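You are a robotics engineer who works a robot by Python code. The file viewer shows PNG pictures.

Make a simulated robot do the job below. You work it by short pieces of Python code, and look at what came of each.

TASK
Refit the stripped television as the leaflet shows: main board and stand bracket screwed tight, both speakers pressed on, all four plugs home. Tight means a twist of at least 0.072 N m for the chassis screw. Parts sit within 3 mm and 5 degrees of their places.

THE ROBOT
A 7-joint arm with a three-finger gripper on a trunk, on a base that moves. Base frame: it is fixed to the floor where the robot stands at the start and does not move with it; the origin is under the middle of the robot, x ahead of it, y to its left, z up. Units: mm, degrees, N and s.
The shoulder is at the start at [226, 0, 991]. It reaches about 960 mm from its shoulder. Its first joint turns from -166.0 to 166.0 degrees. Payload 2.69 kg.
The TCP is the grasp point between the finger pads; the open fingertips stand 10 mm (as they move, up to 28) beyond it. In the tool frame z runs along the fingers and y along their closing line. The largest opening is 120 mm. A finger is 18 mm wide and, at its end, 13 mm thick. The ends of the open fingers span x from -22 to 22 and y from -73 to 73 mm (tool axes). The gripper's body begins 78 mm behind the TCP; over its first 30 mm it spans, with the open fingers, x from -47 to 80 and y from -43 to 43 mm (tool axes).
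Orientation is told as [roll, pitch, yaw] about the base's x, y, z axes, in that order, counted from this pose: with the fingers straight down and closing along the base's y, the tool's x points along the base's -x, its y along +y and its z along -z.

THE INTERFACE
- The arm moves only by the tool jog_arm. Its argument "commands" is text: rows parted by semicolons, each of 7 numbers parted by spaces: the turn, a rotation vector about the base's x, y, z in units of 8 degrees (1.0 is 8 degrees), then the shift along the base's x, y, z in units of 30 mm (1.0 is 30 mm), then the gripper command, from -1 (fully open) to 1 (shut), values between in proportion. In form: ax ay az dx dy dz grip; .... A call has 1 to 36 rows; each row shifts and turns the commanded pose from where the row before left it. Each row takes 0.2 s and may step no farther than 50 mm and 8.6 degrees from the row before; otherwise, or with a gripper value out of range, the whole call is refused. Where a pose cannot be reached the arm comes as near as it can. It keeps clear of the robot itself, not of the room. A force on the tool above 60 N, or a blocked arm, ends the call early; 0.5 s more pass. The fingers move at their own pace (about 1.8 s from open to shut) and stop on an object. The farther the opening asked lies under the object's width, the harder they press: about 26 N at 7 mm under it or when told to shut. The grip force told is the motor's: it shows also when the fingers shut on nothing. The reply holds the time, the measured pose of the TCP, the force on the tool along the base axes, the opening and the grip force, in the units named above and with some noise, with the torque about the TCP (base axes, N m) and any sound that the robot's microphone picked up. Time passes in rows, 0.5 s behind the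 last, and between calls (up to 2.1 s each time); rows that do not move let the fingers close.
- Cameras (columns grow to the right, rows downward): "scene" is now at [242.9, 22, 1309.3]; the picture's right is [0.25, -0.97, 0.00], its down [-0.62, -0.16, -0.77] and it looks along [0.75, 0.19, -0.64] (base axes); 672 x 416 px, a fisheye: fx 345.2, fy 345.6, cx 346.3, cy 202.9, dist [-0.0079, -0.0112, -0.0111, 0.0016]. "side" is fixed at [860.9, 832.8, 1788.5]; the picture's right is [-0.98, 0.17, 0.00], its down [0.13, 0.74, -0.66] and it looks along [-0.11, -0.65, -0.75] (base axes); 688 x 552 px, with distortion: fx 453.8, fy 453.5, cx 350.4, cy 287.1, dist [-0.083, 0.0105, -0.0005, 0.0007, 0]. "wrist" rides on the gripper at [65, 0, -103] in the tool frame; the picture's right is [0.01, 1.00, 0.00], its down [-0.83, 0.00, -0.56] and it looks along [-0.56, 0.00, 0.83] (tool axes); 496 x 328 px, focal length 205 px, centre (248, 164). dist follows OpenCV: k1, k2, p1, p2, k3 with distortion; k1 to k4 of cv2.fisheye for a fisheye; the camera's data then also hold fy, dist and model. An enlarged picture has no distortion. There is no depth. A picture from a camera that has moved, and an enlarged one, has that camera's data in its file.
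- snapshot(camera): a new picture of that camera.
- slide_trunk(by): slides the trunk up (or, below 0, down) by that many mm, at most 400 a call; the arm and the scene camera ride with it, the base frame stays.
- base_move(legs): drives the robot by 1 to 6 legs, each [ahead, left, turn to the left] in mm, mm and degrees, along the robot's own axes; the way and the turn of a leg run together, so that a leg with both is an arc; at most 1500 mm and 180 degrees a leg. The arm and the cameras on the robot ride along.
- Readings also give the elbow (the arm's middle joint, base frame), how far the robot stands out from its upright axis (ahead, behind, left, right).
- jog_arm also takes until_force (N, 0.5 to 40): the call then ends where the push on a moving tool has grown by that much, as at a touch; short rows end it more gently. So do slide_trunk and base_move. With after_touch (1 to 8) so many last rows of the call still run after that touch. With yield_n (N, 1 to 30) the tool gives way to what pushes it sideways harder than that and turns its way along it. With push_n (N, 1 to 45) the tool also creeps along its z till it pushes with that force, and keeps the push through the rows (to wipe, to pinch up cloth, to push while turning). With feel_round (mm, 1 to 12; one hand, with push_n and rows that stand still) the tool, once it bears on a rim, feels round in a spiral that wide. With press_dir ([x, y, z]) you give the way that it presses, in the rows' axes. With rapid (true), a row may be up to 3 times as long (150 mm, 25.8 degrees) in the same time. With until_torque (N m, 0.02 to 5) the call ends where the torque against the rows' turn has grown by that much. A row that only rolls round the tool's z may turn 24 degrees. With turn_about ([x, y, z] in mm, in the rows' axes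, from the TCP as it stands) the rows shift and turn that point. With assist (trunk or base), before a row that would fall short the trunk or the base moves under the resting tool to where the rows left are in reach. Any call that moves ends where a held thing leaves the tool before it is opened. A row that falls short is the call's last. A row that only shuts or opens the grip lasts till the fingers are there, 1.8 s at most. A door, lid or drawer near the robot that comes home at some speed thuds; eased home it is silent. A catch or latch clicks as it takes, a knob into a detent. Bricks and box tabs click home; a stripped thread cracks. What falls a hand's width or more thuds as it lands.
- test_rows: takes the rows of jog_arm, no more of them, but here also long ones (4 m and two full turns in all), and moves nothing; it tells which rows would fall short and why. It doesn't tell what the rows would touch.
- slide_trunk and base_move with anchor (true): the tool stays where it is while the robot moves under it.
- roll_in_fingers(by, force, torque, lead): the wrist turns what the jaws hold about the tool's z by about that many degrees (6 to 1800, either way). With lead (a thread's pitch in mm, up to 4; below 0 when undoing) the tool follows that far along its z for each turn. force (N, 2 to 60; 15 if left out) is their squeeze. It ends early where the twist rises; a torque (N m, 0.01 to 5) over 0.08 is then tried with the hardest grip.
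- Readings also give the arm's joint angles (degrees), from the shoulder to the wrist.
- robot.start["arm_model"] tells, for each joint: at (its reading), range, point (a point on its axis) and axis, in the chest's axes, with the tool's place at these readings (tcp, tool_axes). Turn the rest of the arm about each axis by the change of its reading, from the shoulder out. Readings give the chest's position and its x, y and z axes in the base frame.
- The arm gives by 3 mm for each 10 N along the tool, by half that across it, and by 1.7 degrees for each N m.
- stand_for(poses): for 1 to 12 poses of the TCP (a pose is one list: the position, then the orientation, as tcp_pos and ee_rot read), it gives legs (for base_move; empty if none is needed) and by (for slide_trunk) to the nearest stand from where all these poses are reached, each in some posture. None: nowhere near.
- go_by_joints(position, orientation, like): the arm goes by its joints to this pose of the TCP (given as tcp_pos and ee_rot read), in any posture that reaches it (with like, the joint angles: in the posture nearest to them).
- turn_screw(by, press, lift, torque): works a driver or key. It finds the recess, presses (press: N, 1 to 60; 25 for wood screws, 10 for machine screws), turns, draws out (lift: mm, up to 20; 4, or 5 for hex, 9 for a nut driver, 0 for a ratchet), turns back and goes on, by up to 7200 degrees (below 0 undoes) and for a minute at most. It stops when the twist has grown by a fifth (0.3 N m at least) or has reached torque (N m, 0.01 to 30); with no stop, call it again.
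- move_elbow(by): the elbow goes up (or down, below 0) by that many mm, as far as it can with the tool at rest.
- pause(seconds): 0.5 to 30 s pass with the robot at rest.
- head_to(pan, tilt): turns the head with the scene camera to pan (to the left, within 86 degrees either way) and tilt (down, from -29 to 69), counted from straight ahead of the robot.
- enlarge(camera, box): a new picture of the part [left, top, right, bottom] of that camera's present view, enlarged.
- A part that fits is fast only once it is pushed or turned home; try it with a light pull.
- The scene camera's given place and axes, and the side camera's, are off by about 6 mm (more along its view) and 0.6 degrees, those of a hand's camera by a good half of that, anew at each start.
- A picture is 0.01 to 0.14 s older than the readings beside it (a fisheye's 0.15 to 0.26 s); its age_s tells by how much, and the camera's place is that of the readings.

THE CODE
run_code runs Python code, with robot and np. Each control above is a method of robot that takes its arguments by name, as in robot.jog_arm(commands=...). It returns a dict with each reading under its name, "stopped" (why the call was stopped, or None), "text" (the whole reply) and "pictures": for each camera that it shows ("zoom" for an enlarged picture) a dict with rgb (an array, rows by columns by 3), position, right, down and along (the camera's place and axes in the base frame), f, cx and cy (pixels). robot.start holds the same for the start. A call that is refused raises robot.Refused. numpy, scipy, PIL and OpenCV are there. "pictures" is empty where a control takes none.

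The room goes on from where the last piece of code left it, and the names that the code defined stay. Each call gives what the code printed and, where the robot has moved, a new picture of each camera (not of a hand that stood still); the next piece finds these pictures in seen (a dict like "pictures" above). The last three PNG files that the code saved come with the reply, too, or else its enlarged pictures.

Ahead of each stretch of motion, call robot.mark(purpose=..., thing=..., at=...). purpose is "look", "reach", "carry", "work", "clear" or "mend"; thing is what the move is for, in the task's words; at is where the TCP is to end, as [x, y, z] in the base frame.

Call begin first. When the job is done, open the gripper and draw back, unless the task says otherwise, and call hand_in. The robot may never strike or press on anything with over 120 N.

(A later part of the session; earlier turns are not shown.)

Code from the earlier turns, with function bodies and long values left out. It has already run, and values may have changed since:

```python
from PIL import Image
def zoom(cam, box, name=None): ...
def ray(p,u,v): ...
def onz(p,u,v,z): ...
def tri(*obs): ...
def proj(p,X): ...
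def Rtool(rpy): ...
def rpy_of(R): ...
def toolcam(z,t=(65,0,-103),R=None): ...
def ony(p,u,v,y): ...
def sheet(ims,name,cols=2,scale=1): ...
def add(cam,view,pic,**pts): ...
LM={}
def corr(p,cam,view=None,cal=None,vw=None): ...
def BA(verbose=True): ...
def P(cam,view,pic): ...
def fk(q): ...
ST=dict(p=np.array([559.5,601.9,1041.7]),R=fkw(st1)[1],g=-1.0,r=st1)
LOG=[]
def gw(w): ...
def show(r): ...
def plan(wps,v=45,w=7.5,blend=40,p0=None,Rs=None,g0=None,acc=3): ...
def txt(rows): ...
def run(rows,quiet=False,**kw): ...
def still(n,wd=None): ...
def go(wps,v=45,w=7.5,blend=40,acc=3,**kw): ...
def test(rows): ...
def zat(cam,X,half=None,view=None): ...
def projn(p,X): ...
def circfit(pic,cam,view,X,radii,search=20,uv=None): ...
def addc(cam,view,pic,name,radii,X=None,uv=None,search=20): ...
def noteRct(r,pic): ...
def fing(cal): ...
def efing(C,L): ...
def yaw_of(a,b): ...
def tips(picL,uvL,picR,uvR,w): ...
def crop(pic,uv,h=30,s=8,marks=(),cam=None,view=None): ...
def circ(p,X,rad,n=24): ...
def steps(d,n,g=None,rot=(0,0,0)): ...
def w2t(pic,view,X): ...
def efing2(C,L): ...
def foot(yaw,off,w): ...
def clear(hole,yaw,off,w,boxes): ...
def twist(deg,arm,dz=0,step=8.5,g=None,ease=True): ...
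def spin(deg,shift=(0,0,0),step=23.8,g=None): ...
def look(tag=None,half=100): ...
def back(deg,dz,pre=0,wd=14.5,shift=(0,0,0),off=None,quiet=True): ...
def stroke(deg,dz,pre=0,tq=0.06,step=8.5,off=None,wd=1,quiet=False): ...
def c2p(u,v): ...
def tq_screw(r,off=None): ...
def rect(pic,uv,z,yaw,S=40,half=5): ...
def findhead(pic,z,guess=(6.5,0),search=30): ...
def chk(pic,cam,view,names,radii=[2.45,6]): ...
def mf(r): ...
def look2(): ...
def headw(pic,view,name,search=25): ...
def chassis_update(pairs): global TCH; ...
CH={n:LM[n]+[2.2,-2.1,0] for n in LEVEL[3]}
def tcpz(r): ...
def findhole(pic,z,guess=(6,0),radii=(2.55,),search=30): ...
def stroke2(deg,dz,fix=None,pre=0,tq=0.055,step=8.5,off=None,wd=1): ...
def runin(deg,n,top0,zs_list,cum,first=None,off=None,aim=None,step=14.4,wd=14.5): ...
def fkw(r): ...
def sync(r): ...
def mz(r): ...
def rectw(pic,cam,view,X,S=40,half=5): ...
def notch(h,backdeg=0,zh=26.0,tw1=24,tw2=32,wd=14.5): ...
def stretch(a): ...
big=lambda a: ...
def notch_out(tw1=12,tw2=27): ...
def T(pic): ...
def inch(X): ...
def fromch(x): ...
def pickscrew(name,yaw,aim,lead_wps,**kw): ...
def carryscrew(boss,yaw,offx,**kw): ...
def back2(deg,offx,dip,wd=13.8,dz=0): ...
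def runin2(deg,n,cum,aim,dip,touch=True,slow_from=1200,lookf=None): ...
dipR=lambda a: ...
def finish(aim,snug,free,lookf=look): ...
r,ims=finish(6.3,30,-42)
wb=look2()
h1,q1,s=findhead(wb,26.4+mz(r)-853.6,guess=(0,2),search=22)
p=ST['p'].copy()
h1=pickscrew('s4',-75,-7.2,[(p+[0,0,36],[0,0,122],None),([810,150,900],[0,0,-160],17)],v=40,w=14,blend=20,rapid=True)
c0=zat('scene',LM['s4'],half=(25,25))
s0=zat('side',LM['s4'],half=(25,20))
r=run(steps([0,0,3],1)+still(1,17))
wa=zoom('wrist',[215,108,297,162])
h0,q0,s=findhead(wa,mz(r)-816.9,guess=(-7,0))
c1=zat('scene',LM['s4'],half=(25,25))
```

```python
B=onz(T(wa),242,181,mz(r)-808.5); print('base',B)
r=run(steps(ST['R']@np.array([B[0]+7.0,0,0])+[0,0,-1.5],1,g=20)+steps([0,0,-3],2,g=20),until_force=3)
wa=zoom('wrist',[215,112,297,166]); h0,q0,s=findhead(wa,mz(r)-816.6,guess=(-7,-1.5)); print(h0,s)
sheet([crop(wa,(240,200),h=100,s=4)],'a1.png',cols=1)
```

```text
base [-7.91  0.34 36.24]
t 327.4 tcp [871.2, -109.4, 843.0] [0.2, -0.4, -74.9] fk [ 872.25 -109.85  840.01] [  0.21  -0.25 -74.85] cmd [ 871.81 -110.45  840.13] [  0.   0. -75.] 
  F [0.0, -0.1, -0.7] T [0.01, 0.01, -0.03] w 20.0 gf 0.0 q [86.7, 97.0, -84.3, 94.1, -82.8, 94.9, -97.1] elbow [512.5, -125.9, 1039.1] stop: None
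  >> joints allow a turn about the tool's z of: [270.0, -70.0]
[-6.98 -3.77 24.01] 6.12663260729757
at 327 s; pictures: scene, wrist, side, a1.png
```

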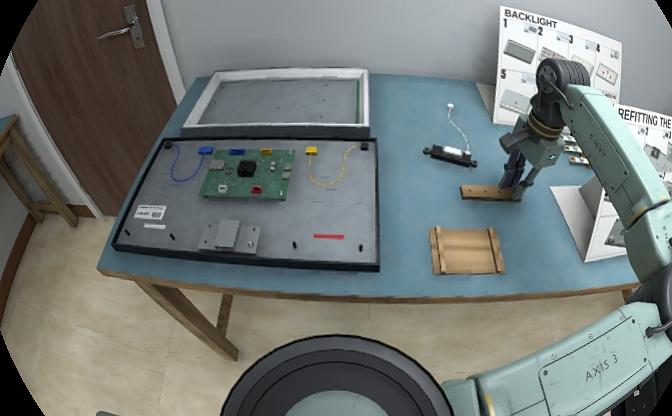

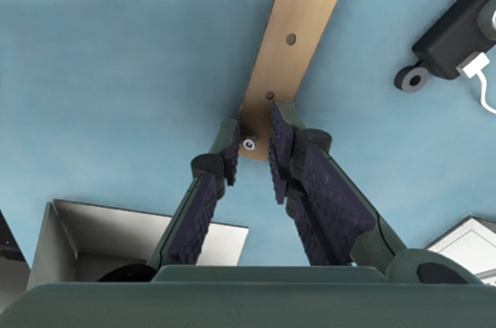

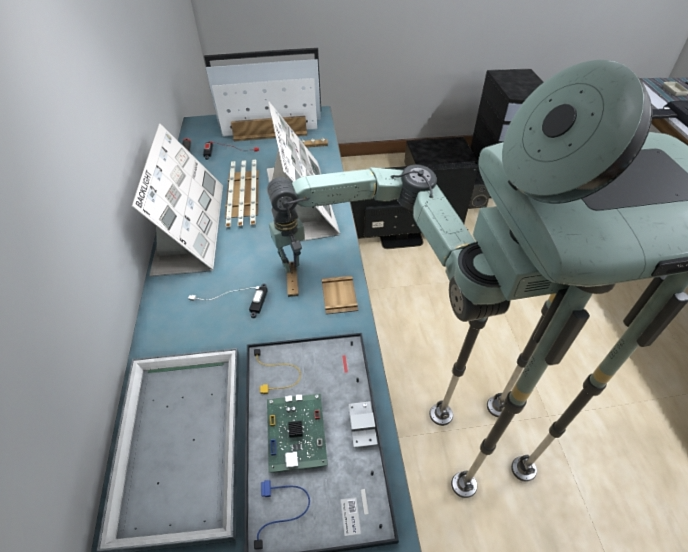

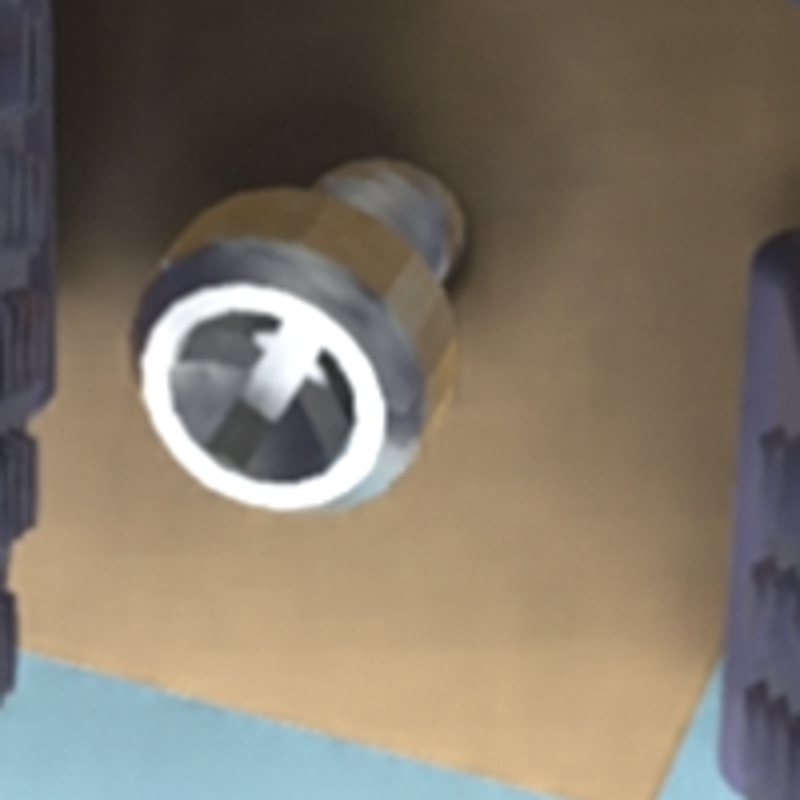

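```python
r=run(steps(ST['R']@np.array([-0.4,-0.2,0])+[0,0,-0.5],1)+still(1,16)+still(1,12.2))
wa=zoom('wrist',[215,112,297,166]); h0,q0,s=findhead(wa,mz(r)-816.9,guess=(-7,-1)); print(h0,s)
sheet([crop(wa,(240,200),h=100,s=4)],'a1.png',cols=1)
```

```text
t 328.2 tcp [870.4, -110.9, 841.4] [0.2, -0.4, -74.9] fk [ 870.87 -109.54  839.78] [  0.17  -0.27 -74.85] cmd [ 871.72 -110.89  839.63] [  0.   0. -75.] 
  F [0.0, -0.3, 1.1] T [-0.01, 0.0, -0.03] w 11.9 gf 0.1 q [86.9, 97.0, -84.3, 94.4, -82.8, 94.9, -97.0] elbow [510.7, -126.3, 1039.3] stop: None
  >> mean force: [-0.58, 0.1, 0.09]
  >> joints allow a turn about the tool's z of: [270.0, -70.0]
[-6.32  0.95 23.21] 5.386932745912725
at 328 s; pictures: scene, wrist, side, a1.png
```

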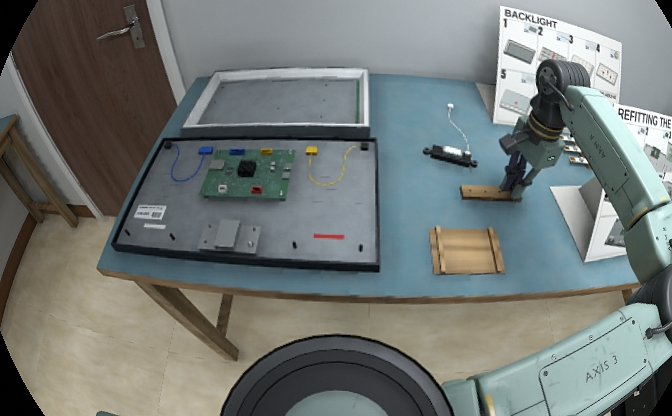

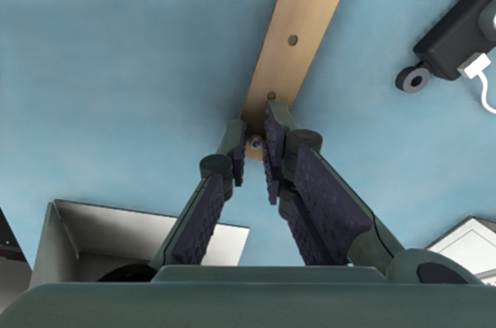

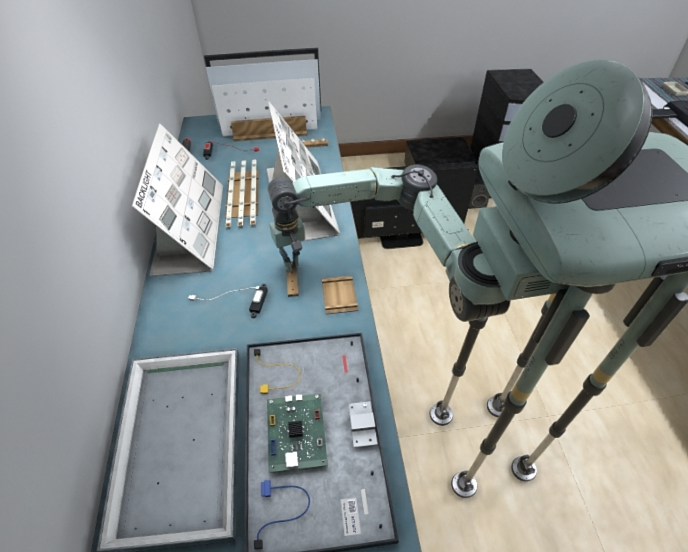

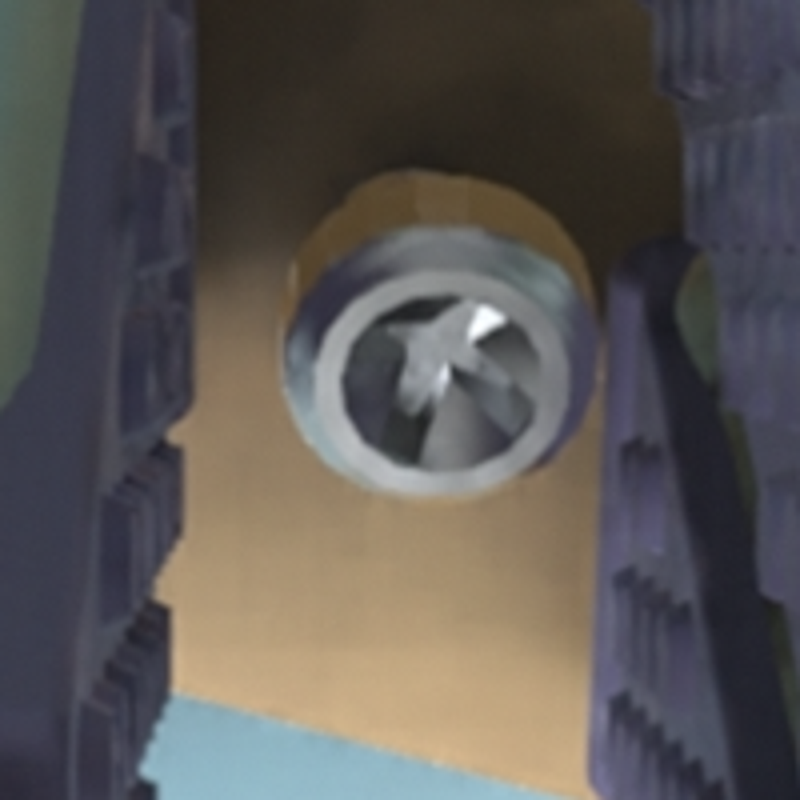

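```python
robot.mark(purpose="reach", thing="chassis screw", at=[872,-110,840])
r=run(steps(ST['R']@np.array([0.4,0.7,0])+[0,0,0.4],1)+still(1,1))
wa=zoom('wrist',[215,112,297,166]); h0,q0,s=findhead(wa,23.6,guess=(-7,0)); print(h0,s)
sheet([crop(wa,(240,200),h=100,s=4)],'a1.png',cols=1)
```

```text
t 329.2 tcp [871.7, -108.6, 841.0] [0.2, -0.4, -74.9] fk [ 871.6  -109.99  839.93] [  0.2   -0.26 -74.85] cmd [ 872.29 -110.32  840.03] [  0.   0. -75.] 
  F [0.0, -0.3, 0.8] T [0.01, 0.0, 0.0] w 8.8 gf 25.5 q [86.8, 97.0, -84.3, 94.2, -82.8, 94.9, -97.1] elbow [512.5, -126.9, 1036.0] stop: None
  >> joints allow a turn about the tool's z of: [270.0, -70.0]
[-6.25 -0.09 23.6 ] 5.640064679658851
at 329 s; pictures: scene, wrist, side, a1.png
```

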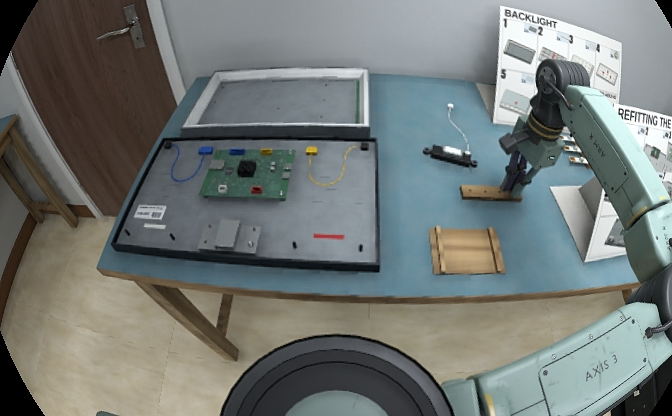

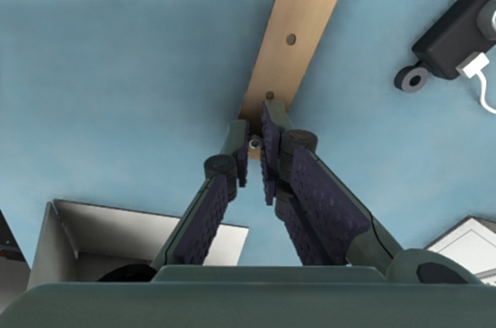

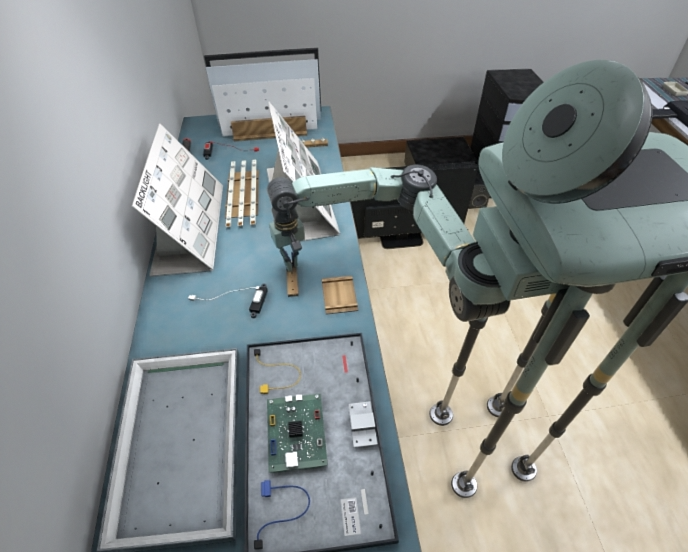

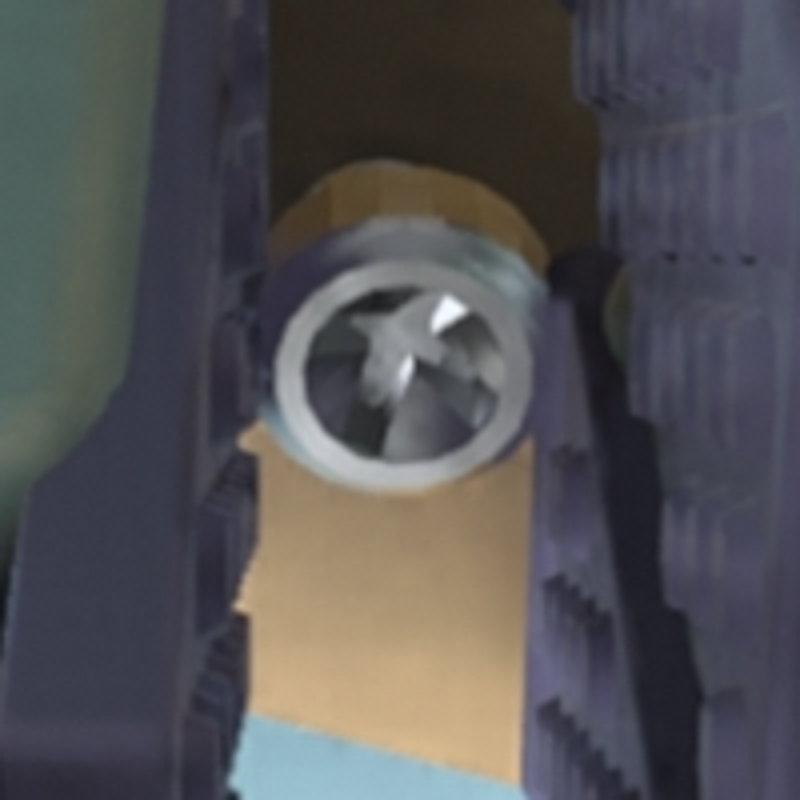

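```python
wa,h0,H=carryscrew('bossbL',17,-5.8)
```

```text
t 334.1 tcp [747.8, 455.9, 873.1] [-0.2, 0.2, 17.1] fk [746.68 455.43 871.81] [-0.12  0.16 17.06] cmd [747.37 455.11 872.5 ] [ 0.  0. 17.] 
  F [-1.1, -0.5, 0.0] T [-0.02, 0.0, -0.02] w 8.8 gf 25.7 q [28.6, 106.3, -78.3, 126.6, -69.9, 89.5, -97.5] elbow [771.1, 93.1, 1100.8] stop: None
  >> joints allow a turn about the tool's z of: [270.0, -80.0]
[-6.77 -0.08 24.5 ] 4.078695277386497
47.21422662144744 [-5.68 -0.32 47.21] 2.8622852831422727
at 334 s; pictures: scene, wrist, side, a1.png
```

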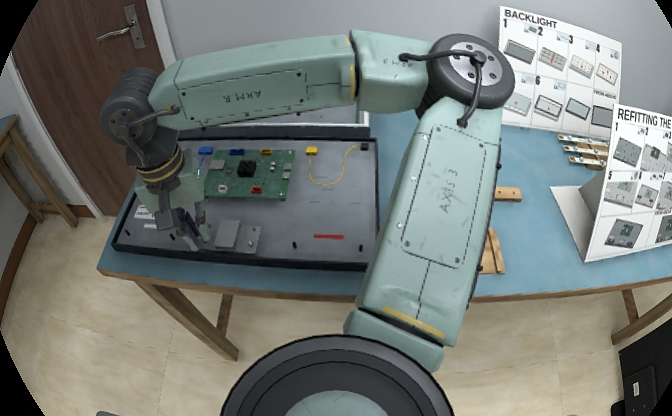

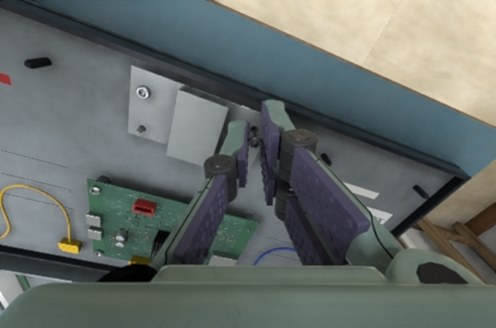

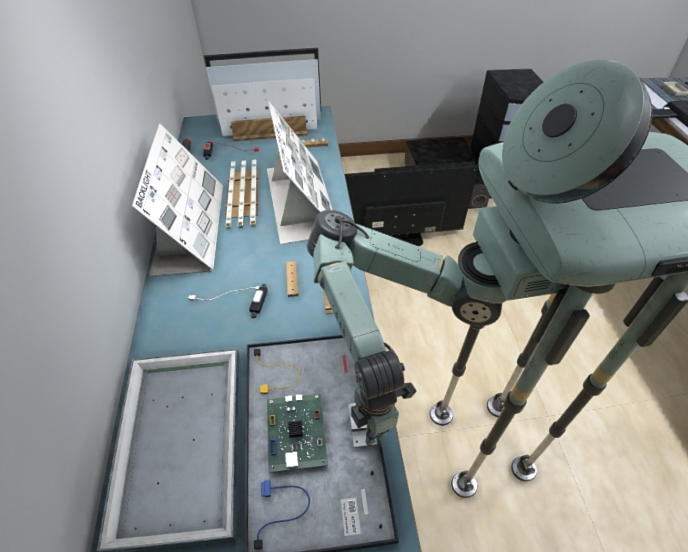

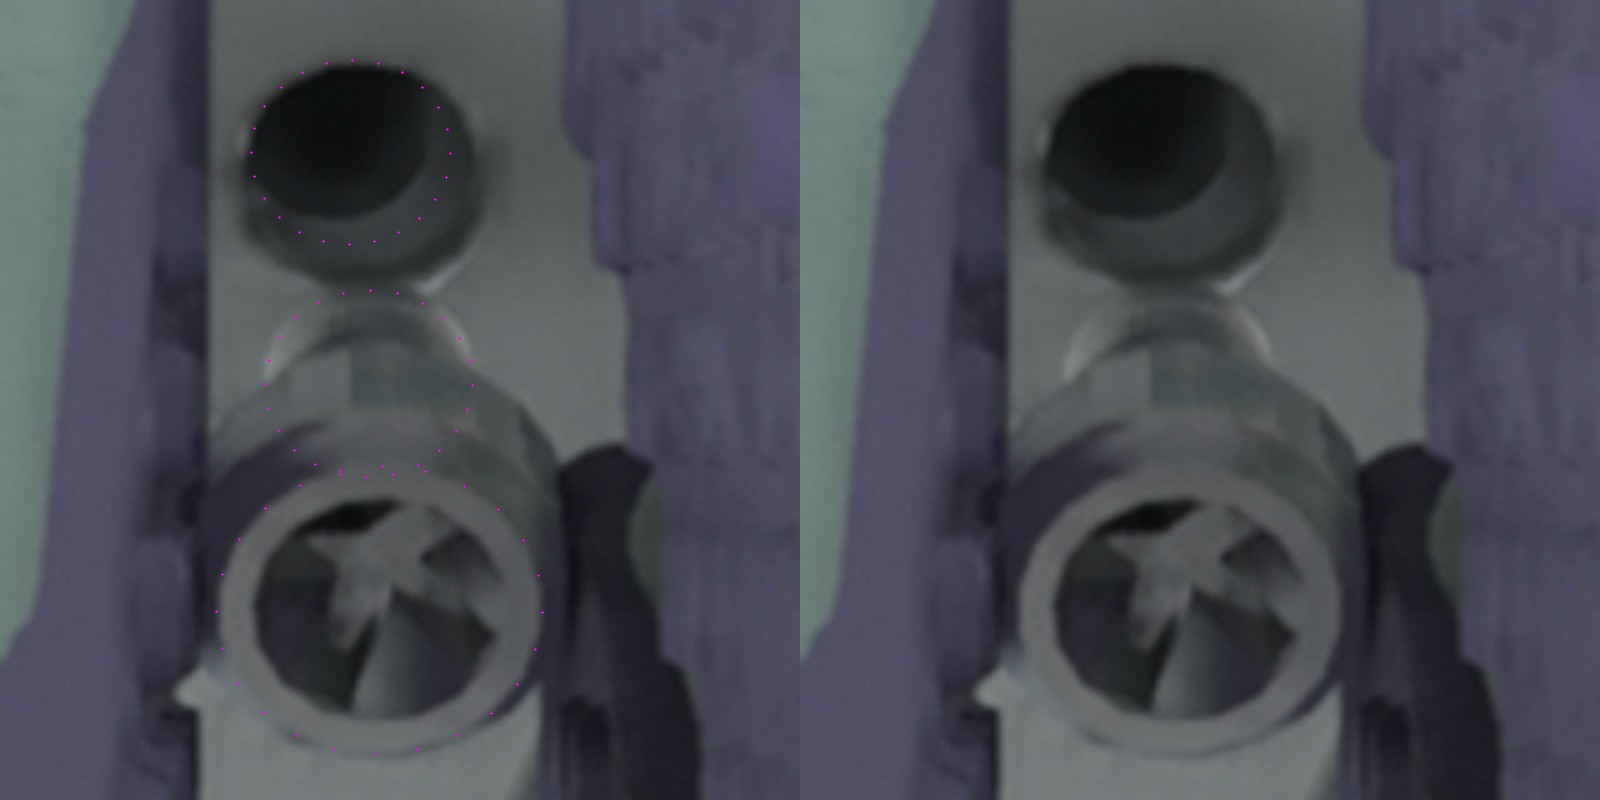

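```python
wf=zat('wrist',CH['bossbR']+[0,0,5]); qf,s=circfit(wf,'wrist',None,CH['bossbR']+[0,0,5.1],[2.85,3.68],search=25)
q0=findhead(wa,24.5,guess=(-5.8,0))[1]; o=np.array([245-80,int(q0[1])-42-80]); qh=o+np.array([332,130])/5
for z in (46,47,48,49,50):
    A=onz(T(wa),*qh,z); Bq=onz(T(wf),*qf,z-5.1); print(z,A,np.linalg.norm((A-Bq)[:2]))
Image.fromarray(rectw(wf,'wrist',None,CH['bossbR']+[0,0,5.1])).save('a2.png')
```

```text
46 [-4.51 -0.84 46.  ] 79.88122734985033
47 [-4.95 -0.82 47.  ] 80.44371226346328
48 [-5.39 -0.8  48.  ] 81.00619985031452
49 [-5.83 -0.77 49.  ] 81.56869005510107
50 [-6.27 -0.75 50.  ] 82.13118282403477
at 334 s; pictures: a2.png
```

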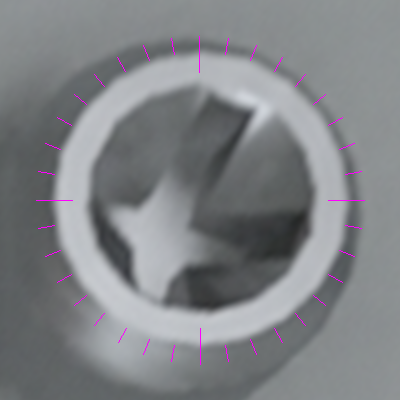

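```python
d=ST['R']@np.array([0.25,-0.55,0]); z0=mz(ST['r'])
def look3(): return zoom('wrist',[215,110,297,164])
r=run(steps(d+[0,0,-8.5],2)+steps([0,0,-11.5],11),until_force=2.5)
wb=look3(); h0,q0,s=findhead(wb,23.6,guess=(-6.3,0)); print(h0,s,'went down',z0-mz(r))
pics=[wb]
if z0-mz(r)>15.8 and r['stopped']:
    OFFT=np.array([h0[0]+0.6,0.1,27.])
    robot.mark(purpose="work", thing="chassis screw", at=[750,457,855])
    r=stroke2(135,0.3,pre=0.9); show(r); pics.append(look3())
sheet([crop(w,(245,185),h=80,s=3) for w in pics],'a1.png',cols=2)
```

```text
t 336.8 tcp [746.8, 454.6, 856.9] [-0.1, 0.3, 17.1] fk [746.66 454.73 855.77] [-0.04  0.22 17.1 ] cmd [747.3  454.51 852.5 ] [ 0.  0. 17.] 
  F [-1.1, 1.4, -0.2] T [0.06, -0.02, 0.0] w 8.8 gf 25.7 q [28.6, 105.2, -80.3, 127.5, -71.9, 88.3, -97.2] elbow [776.0, 94.7, 1093.2] stop: stopped in row 11: the force on the tool changed by as much as was asked; the commanded pose now lies on the row's line, as far along as the tool got
  >> joints allow a turn about the tool's z of: [270.0, -80.0]
  >> stopped in row 11: the force on the tool changed by as much as was asked; the commanded pose now lies on the row's line, as far along as the tool got
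[-6.14 -0.13 23.6 ] 4.676840975791325 went down 16.07929532345645
t 340.3 tcp [755.3, 462.1, 858.1] [0.0, 0.4, -118.3] fk [755.94 461.32 855.44] [   0.05    0.42 -118.48] cmd [754.33 461.17 854.85] [  -0.07    0.26 -117.9 ] 
  F [2.0, 3.3, -0.4] T [0.16, 0.01, -0.02] w 8.8 gf 26.0 q [28.3, 108.4, -82.4, 125.9, -71.0, 84.9, 36.5] elbow [772.2, 97.3, 1111.3] stop: None
  >> joints allow a turn about the tool's z of: [140.0, -210.0]
at 340 s; pictures: scene, wrist, side, a1.png
```

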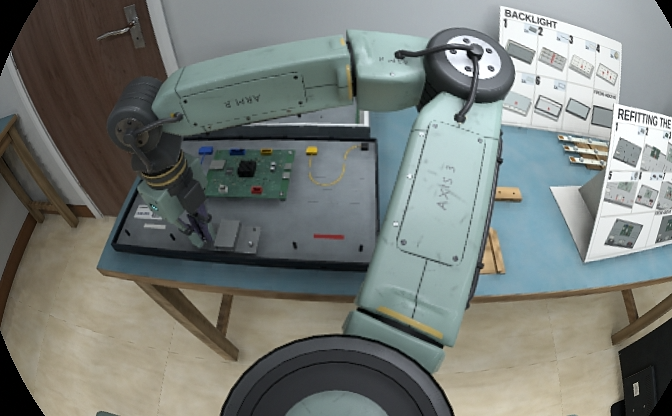

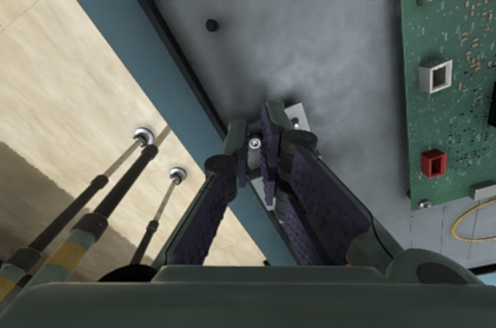

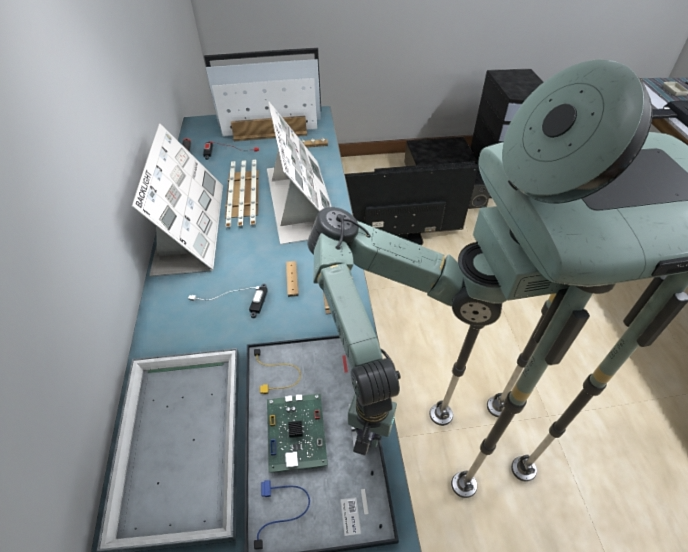

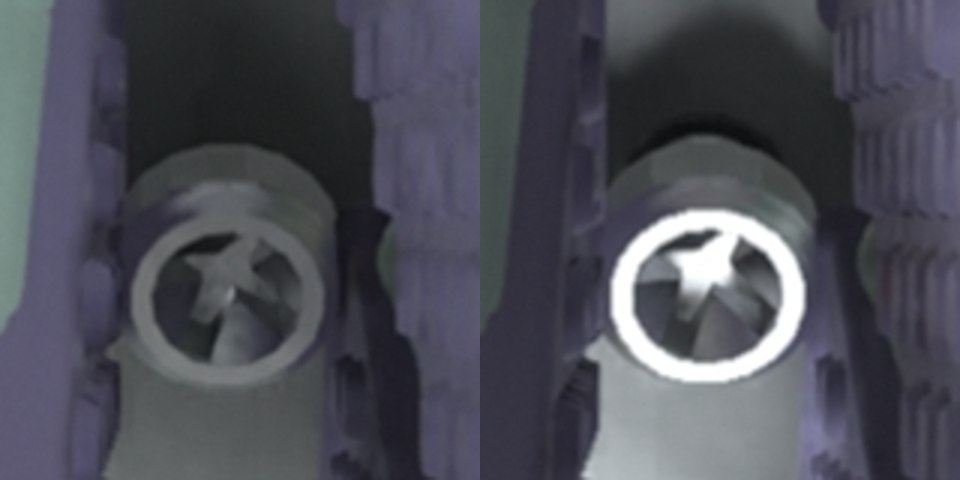

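```python
def runin2(deg,n,cum,aim,dip,touch=True,slow_from=1200,lookf=None,bias=0.6):
    lookf=lookf or look; off=np.array([aim+bias,0.1,27.]); pics=[]
    for i in range(n):
        r=back2(deg,off[0],dip); up=0
        if touch and i==0:
            r=run(steps([0,0,-4],8),until_force=1.5,quiet=True); print('touch',mz(r),r['stopped']); up=0.25
            if not r['stopped']: break
        wa=lookf(); h,q,s=findhead(wa,23.2+0.8*cum/360,guess=(aim,0),search=22); e=np.array([h[0]-aim,h[1],0]); zf=mz(r); Fz=r['wrist_force']
        if np.linalg.norm(e)>2.4: print('off',h,zf); pics+=[(wa,q)]; break
        fix=ST['R']@(e*0.7) if (abs(e[0])>0.7 or abs(e[1])>0.7) else None
        if up: fix=(np.zeros(3) if fix is None else fix)+[0,0,up]
        y0=r['ee_rot'][2]; r=stroke2(deg,0,fix=fix,step=(14.9 if cum<slow_from else 8.5),off=off); wb=lookf(); pics+=[(wa,q),(wb,q)]
        cum+=(y0-r['ee_rot'][2])%360
        print(i,'head',h,'zfree',round(zf,1),Fz,'z',round(mz(r),1),'yaw',r['ee_rot'][2],'F',r['wrist_force'],'T',r['ft_torque'],'w',r['gripper_width'],r['grasp_force'],'cum',round(cum),r['stopped'],[l for l in r['text'].split('\n') if 'sound' in l or 'heard' in l])
        if r['stopped'] or r['gripper_width']<8 or np.linalg.norm(r['wrist_force'])>7: break
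    sheet([crop(w,(245,int(q[1])-15),h=75,s=2) for w,q in pics],'a1.png',cols=6)
    return cum
dipL=lambda a:np.interp(175-a,[0,20,45,70],[0,3,2,0])
cum=runin2(175,3,135,-6.9,dipL,lookf=look3,bias=0.2)
```

```text
touch 854.7950535215384 stopped in row 3: the force on the tool changed by as much as was asked; the commanded pose now lies on the row's line, as far along as the tool got
0 head [-7.7  -0.56 23.5 ] zfree 854.8 [-0.7, 2.1, -1.4] z 854.8 yaw 46.6 F [-0.1, 1.0, -0.7] T [0.06, 0.03, 0.03] w 8.9 25.8 cum 145 stopped in row 5: the torque grew by the amount asked; the commanded pose is now the measured one []
at 346 s; pictures: scene, wrist, side, a1.png
```

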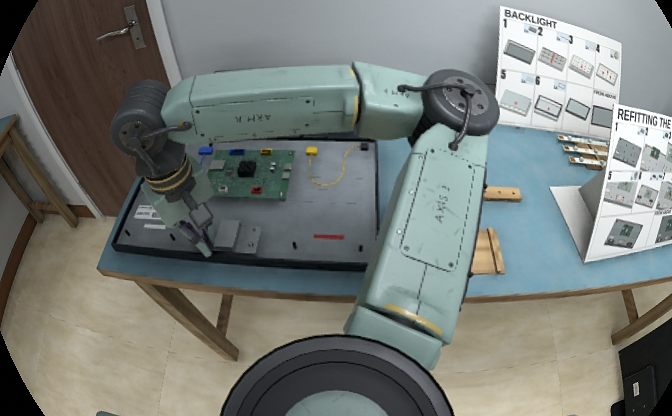

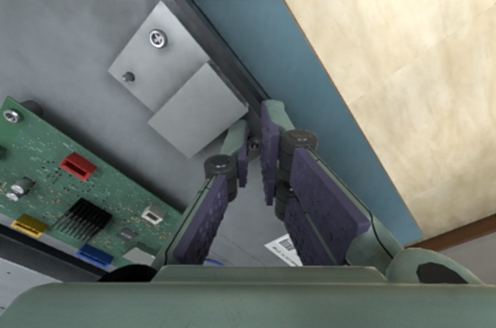

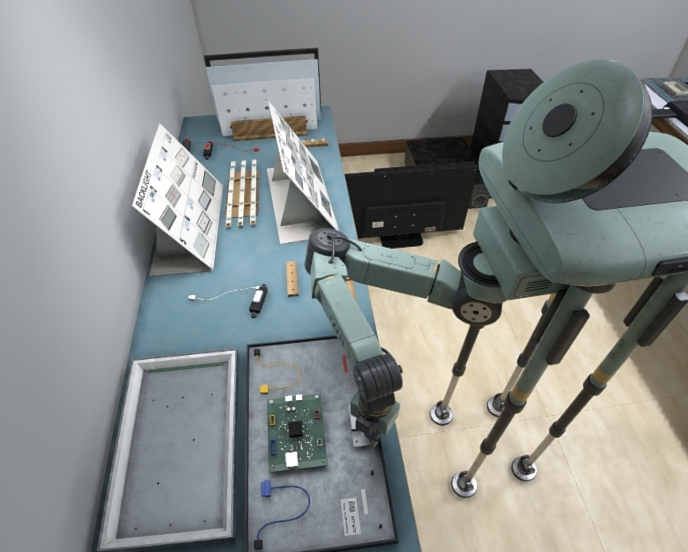

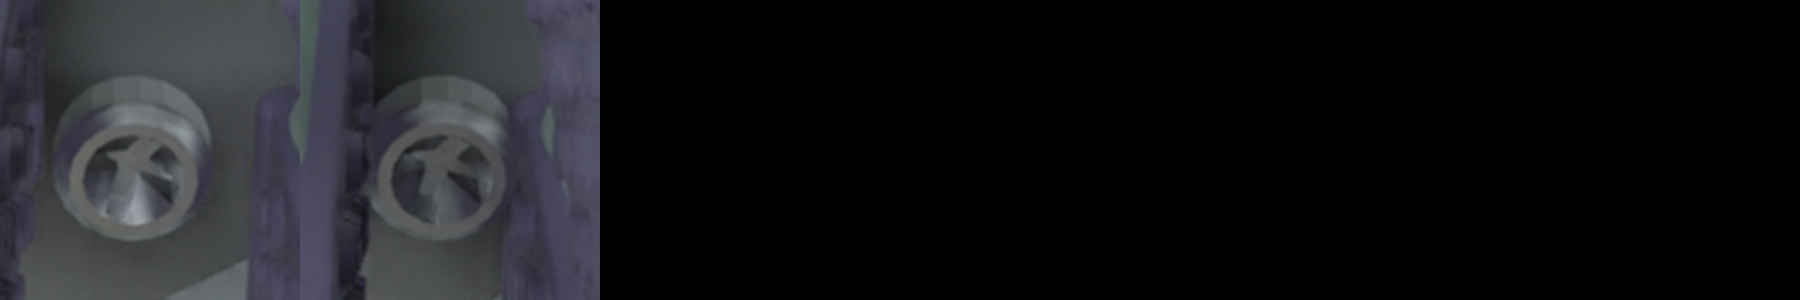

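```python
w=look3(); h0,q0,s=findhead(w,23.6,guess=(-7,0)); print(h0)
off=np.array([h0[0]+0.2,0.1,27.])
a,arm=twist(-26,ST['R']@off,step=6.5); b,arm=twist(-139,arm,step=14)
r=run(a+b,rapid=True,until_torque=0.2); cum+=165
if not r['stopped']: cum=runin2(138,3,cum,-7.0,lambda a:0,lookf=look3,bias=0.2)
```

```text
[-7.67 -0.09 23.6 ]
t 348.8 tcp [755.3, 462.7, 856.8] [-0.2, 0.4, -118.4] fk [756.2  462.85 853.56] [  -0.25    0.42 -118.38] cmd [756.   462.86 854.95] [   0.02    0.31 -118.43] 
  F [1.2, 0.8, 0.5] T [0.05, 0.02, -0.01] w 8.9 gf 25.9 q [27.9, 106.7, -82.0, 125.7, -71.9, 86.1, 36.8] elbow [774.4, 96.9, 1102.4] stop: None
  >> joints allow a turn about the tool's z of: [140.0, -210.0]
touch 853.1261259809512 stopped in row 6: the force on the tool changed by as much as was asked; the commanded pose now lies on the row's line, as far along as the tool got
0 head [-7.04 -0.7  23.89] zfree 853.1 [-0.5, 0.2, 0.1] z 852.9 yaw -48.7 F [-1.3, -0.9, 0.1] T [-0.02, -0.01, 0.0] w 9.4 25.9 cum 378 stopped in row 9: the torque grew by the amount asked; the commanded pose is now the measured one []
at 355 s; pictures: scene, wrist, side, a1.png
```

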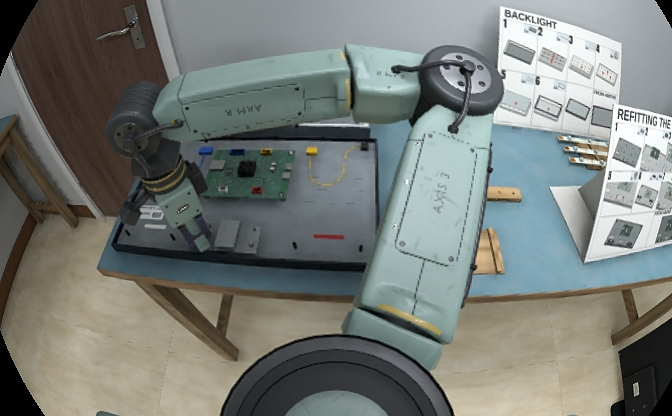

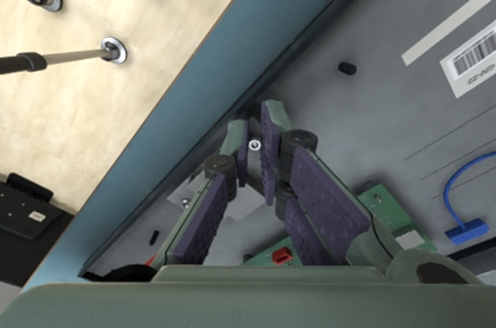

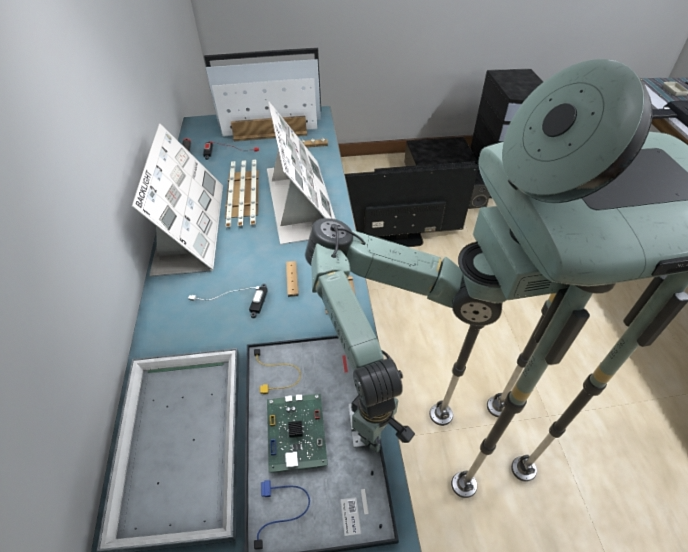

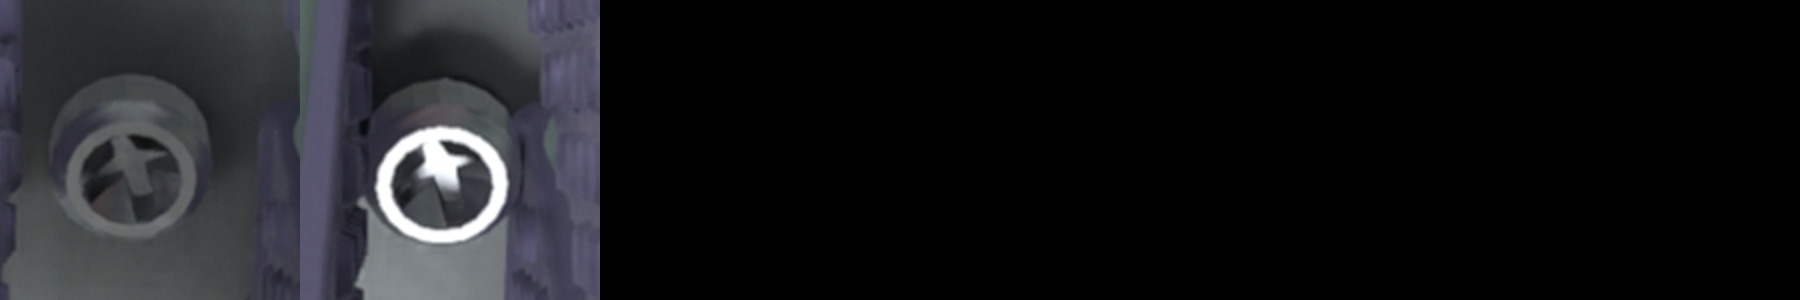

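```python
import inspect, time
w=look3(); h,q,s=findhead(w,24,guess=(-7,0),search=22); print(h,q,s)
sb=zat('side',CH['bossbL'],view='S')
sc=zat('scene',CH['bossbL'])
full=robot.snapshot(camera='wrist')['pictures']['wrist']
sheet([w,sb,sc,full],'a1.png',cols=2)
for L in LOG[-14:]:
    r=L[2]; print(r['time'],L[0],rpy_of(L[1]),r['wrist_force'],r['ft_torque'],r['gripper_width'],round(mz(r),1),r['stopped'])
```

```text
[-7.46 -0.06 24.  ] [241.05 213.97] 9.782399902286626
326.4 [ 871.57 -109.57  844.63] [  0.   0. -75.] [-0.4, -0.3, -0.6] [0.01, 0.0, 0.03] 16.7 844.7 None
327.4 [ 871.81 -110.45  840.13] [  0.   0. -75.] [0.0, -0.1, -0.7] [0.01, 0.01, -0.03] 20.0 840.6 None
328.2 [ 871.72 -110.89  839.63] [  0.   0. -75.] [0.0, -0.3, 1.1] [-0.01, 0.0, -0.03] 11.9 840.1 None
329.2 [ 872.29 -110.32  840.03] [  0.   0. -75.] [0.0, -0.3, 0.8] [0.01, 0.0, 0.0] 8.8 840.1 None
334.1 [747.37 455.11 872.5 ] [ 0.  0. 17.] [-1.1, -0.5, 0.0] [-0.02, 0.0, -0.02] 8.8 872.1 None
336.8 [747.3  454.51 852.5 ] [ 0.  0. 17.] [-1.1, 1.4, -0.2] [0.06, -0.02, 0.0] 8.8 856.0 stopped in row 11: the force on the tool changed by as much as was asked; the commanded pose now lies on the row's line, as far along as the tool got
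340.3 [754.33 461.17 854.85] [  -0.07    0.26 -117.9 ] [2.0, 3.3, -0.4] [0.16, 0.01, -0.02] 8.8 856.0 None
342.8 [747.8  449.77 854.85] [-0.07  0.26 57.1 ] [-0.6, 2.4, 0.8] [0.03, -0.05, 0.01] 13.7 855.1 None
343.9 [747.8  449.77 850.85] [-0.07  0.26 57.1 ] [-0.7, 2.1, -1.4] [0.02, 0.0, -0.03] 13.7 854.8 stopped in row 3: the force on the tool changed by as much as was asked; the commanded pose now lies on the row's line, as far along as the tool got
345.5 [755.38 461.28 855.16] [  -0.31    0.46 -118.22] [-0.1, 1.0, -0.7] [0.06, 0.03, 0.03] 8.9 854.8 stopped in row 5: the torque grew by the amount asked; the commanded pose is now the measured one
348.8 [756.   462.86 854.95] [   0.02    0.31 -118.43] [1.2, 0.8, 0.5] [0.05, 0.02, -0.01] 8.9 854.2 None
351.1 [746.69 454.62 854.95] [ 0.02  0.31 19.57] [-1.1, 1.0, -0.9] [-0.03, 0.0, 0.01] 13.8 855.0 None
352.9 [746.69 454.62 850.95] [ 0.02  0.31 19.57] [-0.5, 0.2, 0.1] [0.01, 0.02, -0.01] 13.8 853.1 stopped in row 6: the force on the tool changed by as much as was asked; the commanded pose now lies on the row's line, as far along as the tool got
355.3 [756.83 462.18 853.49] [  -0.1     0.32 -118.54] [-1.3, -0.9, 0.1] [-0.02, -0.01, 0.0] 9.4 852.9 stopped in row 9: the torque grew by the amount asked; the commanded pose is now the measured one
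at 355 s; pictures: a1.png
```

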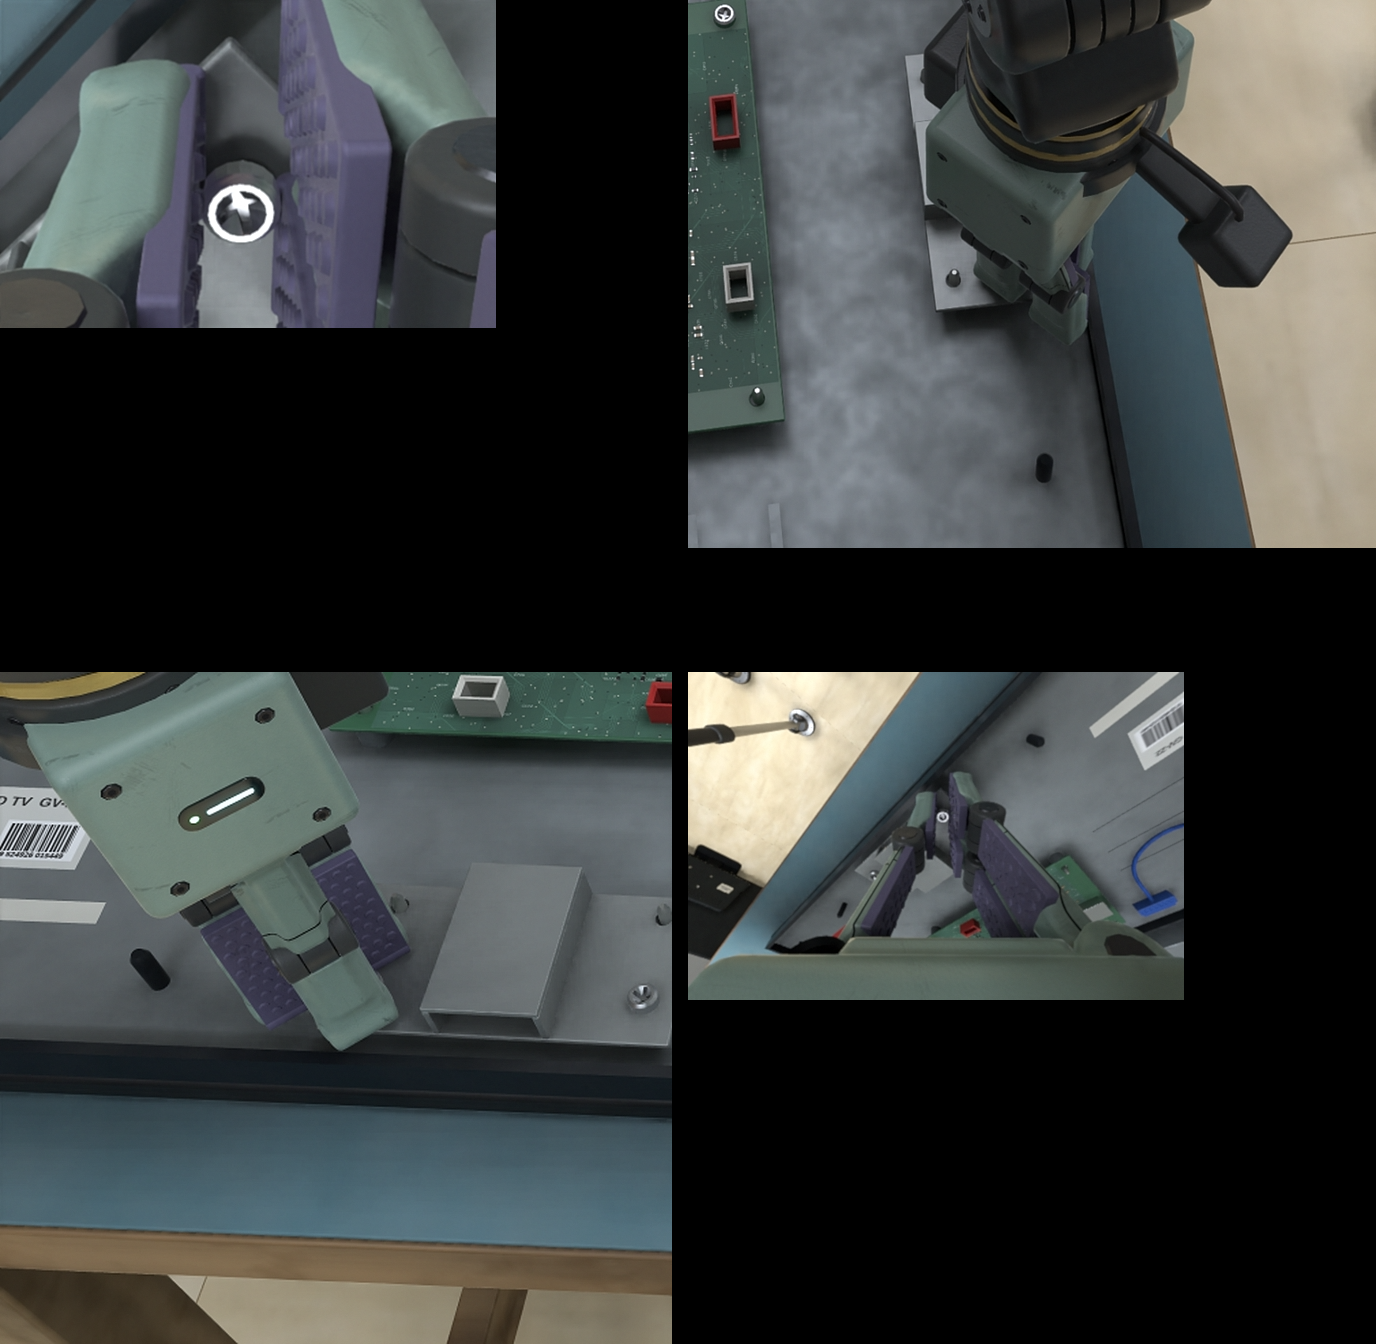

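```python
robot.mark(purpose='work',thing='stand bracket left screw',at=[float(x) for x in ST['p']])
def stroke2(deg,dz,fix=None,pre=0,tq=None,step=8.5,off=None,wd=1):
    off=OFFT if off is None else off; tq=tq or TQ
    rows,_=twist(-deg,ST['R']@off,dz=-dz,g=wd,step=step)
    for k in range(3): rows[k][5]-=pre/3/30
    first=(steps(fix,1) if fix is not None else [])+(still(1,wd) if ST['g']!=gw(wd) else [])
    kw=dict(rapid=True) if step>8.6 else {}
    return run(first+rows,until_torque=tq,quiet=True,**kw)
TQ=0.075
y0=ST['r']['ee_rot'][2]
r=stroke2(69,0,fix=np.array([0,0,0.3]),off=np.array([-6.9,0.1,27]),step=14); show(r)
cum+=(y0-r['ee_rot'][2])%360; print(cum)
if not r['stopped']:
    cum=runin2(138,3,cum,-7.0,lambda a:0,touch=False,lookf=look3,bias=0.2,slow_from=1300)
```

```text
t 357.4 tcp [755.2, 462.4, 855.3] [0.0, 0.2, -100.8] fk [753.77 462.34 851.12] [  -0.12    0.28 -100.86] cmd [755.2 462.4 855.3] [  -0.06    0.24 -100.83] 
  F [0.0, 0.8, 0.4] T [-0.02, -0.01, 0.02] w 9.4 gf 25.5 q [28.0, 108.2, -83.0, 126.1, -71.2, 84.5, 19.2] elbow [773.3, 99.8, 1111.6] stop: stopped in row 6: the torque grew by the amount asked; the commanded pose is now the measured one
  >> joints allow a turn about the tool's z of: [160.0, -190.0]
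  >> stopped in row 6: the torque grew by the amount asked; the commanded pose is now the measured one
430.5
at 357 s; pictures: scene, wrist, side
```

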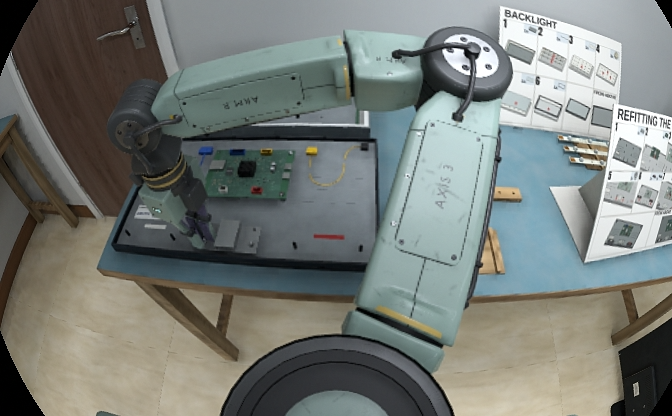

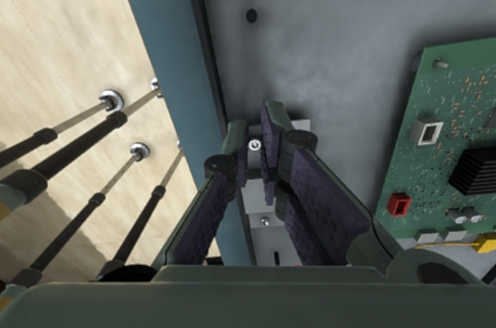

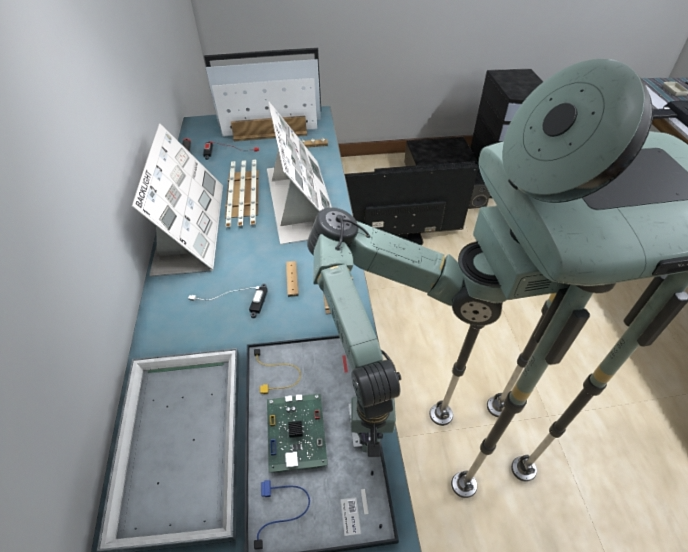

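```python
w2=look3(); h2,q2,s=findhead(w2,24,guess=(-7,0),search=22); print(h2,q2,s)
sb=zat('side',CH['bossbL'],half=(30,24),view='S')
sc=zat('scene',CH['bossbL'],half=(28,28))
sheet([w,w2,sb,sc],'a1.png',cols=2)
print(ST['r']['text'])
chk(zat('side',CH['bossFR'],view='S'),'side','S',['bossFR'],radii=[2.85,3.68])
```

```text
[-7.45 -0.05 24.  ] [241.18 213.84] 9.137766621118608
time: 357.4
tcp_pos: [755.2, 462.4, 855.3]
ee_rot: [0.0, 0.2, -100.8]
wrist_force: [0.0, 0.8, 0.4]
ft_torque: [-0.02, -0.01, 0.02]
gripper_width: 9.4
grasp_force: 25.5
joint angles: [28.0, 108.2, -83.0, 126.1, -71.2, 84.5, 19.2]
elbow: [773.3, 99.8, 1111.6]
joints allow a turn about the tool's z of: [160.0, -190.0]
trunk travel left (down, up): [-571.0, 42.0]
robot x, y, heading: [230.5, 224.3, -0.1]
stands out: [614.0, 306.0, 320.0, 306.0]
chest position: [355.2, 229.2, 995.3]
chest axes: [[1.0, -0.0002, 0.0], [0.0002, 1.0, 0.0], [0.0, 0.0, 1.0]]
head pan, tilt: [0.0, 52.1]
stopped in row 6: the torque grew by the amount asked; the commanded pose is now the measured one
bossFR [ 2.01 -5.91  0.  ] 9.4
at 357 s; pictures: a1.png
```

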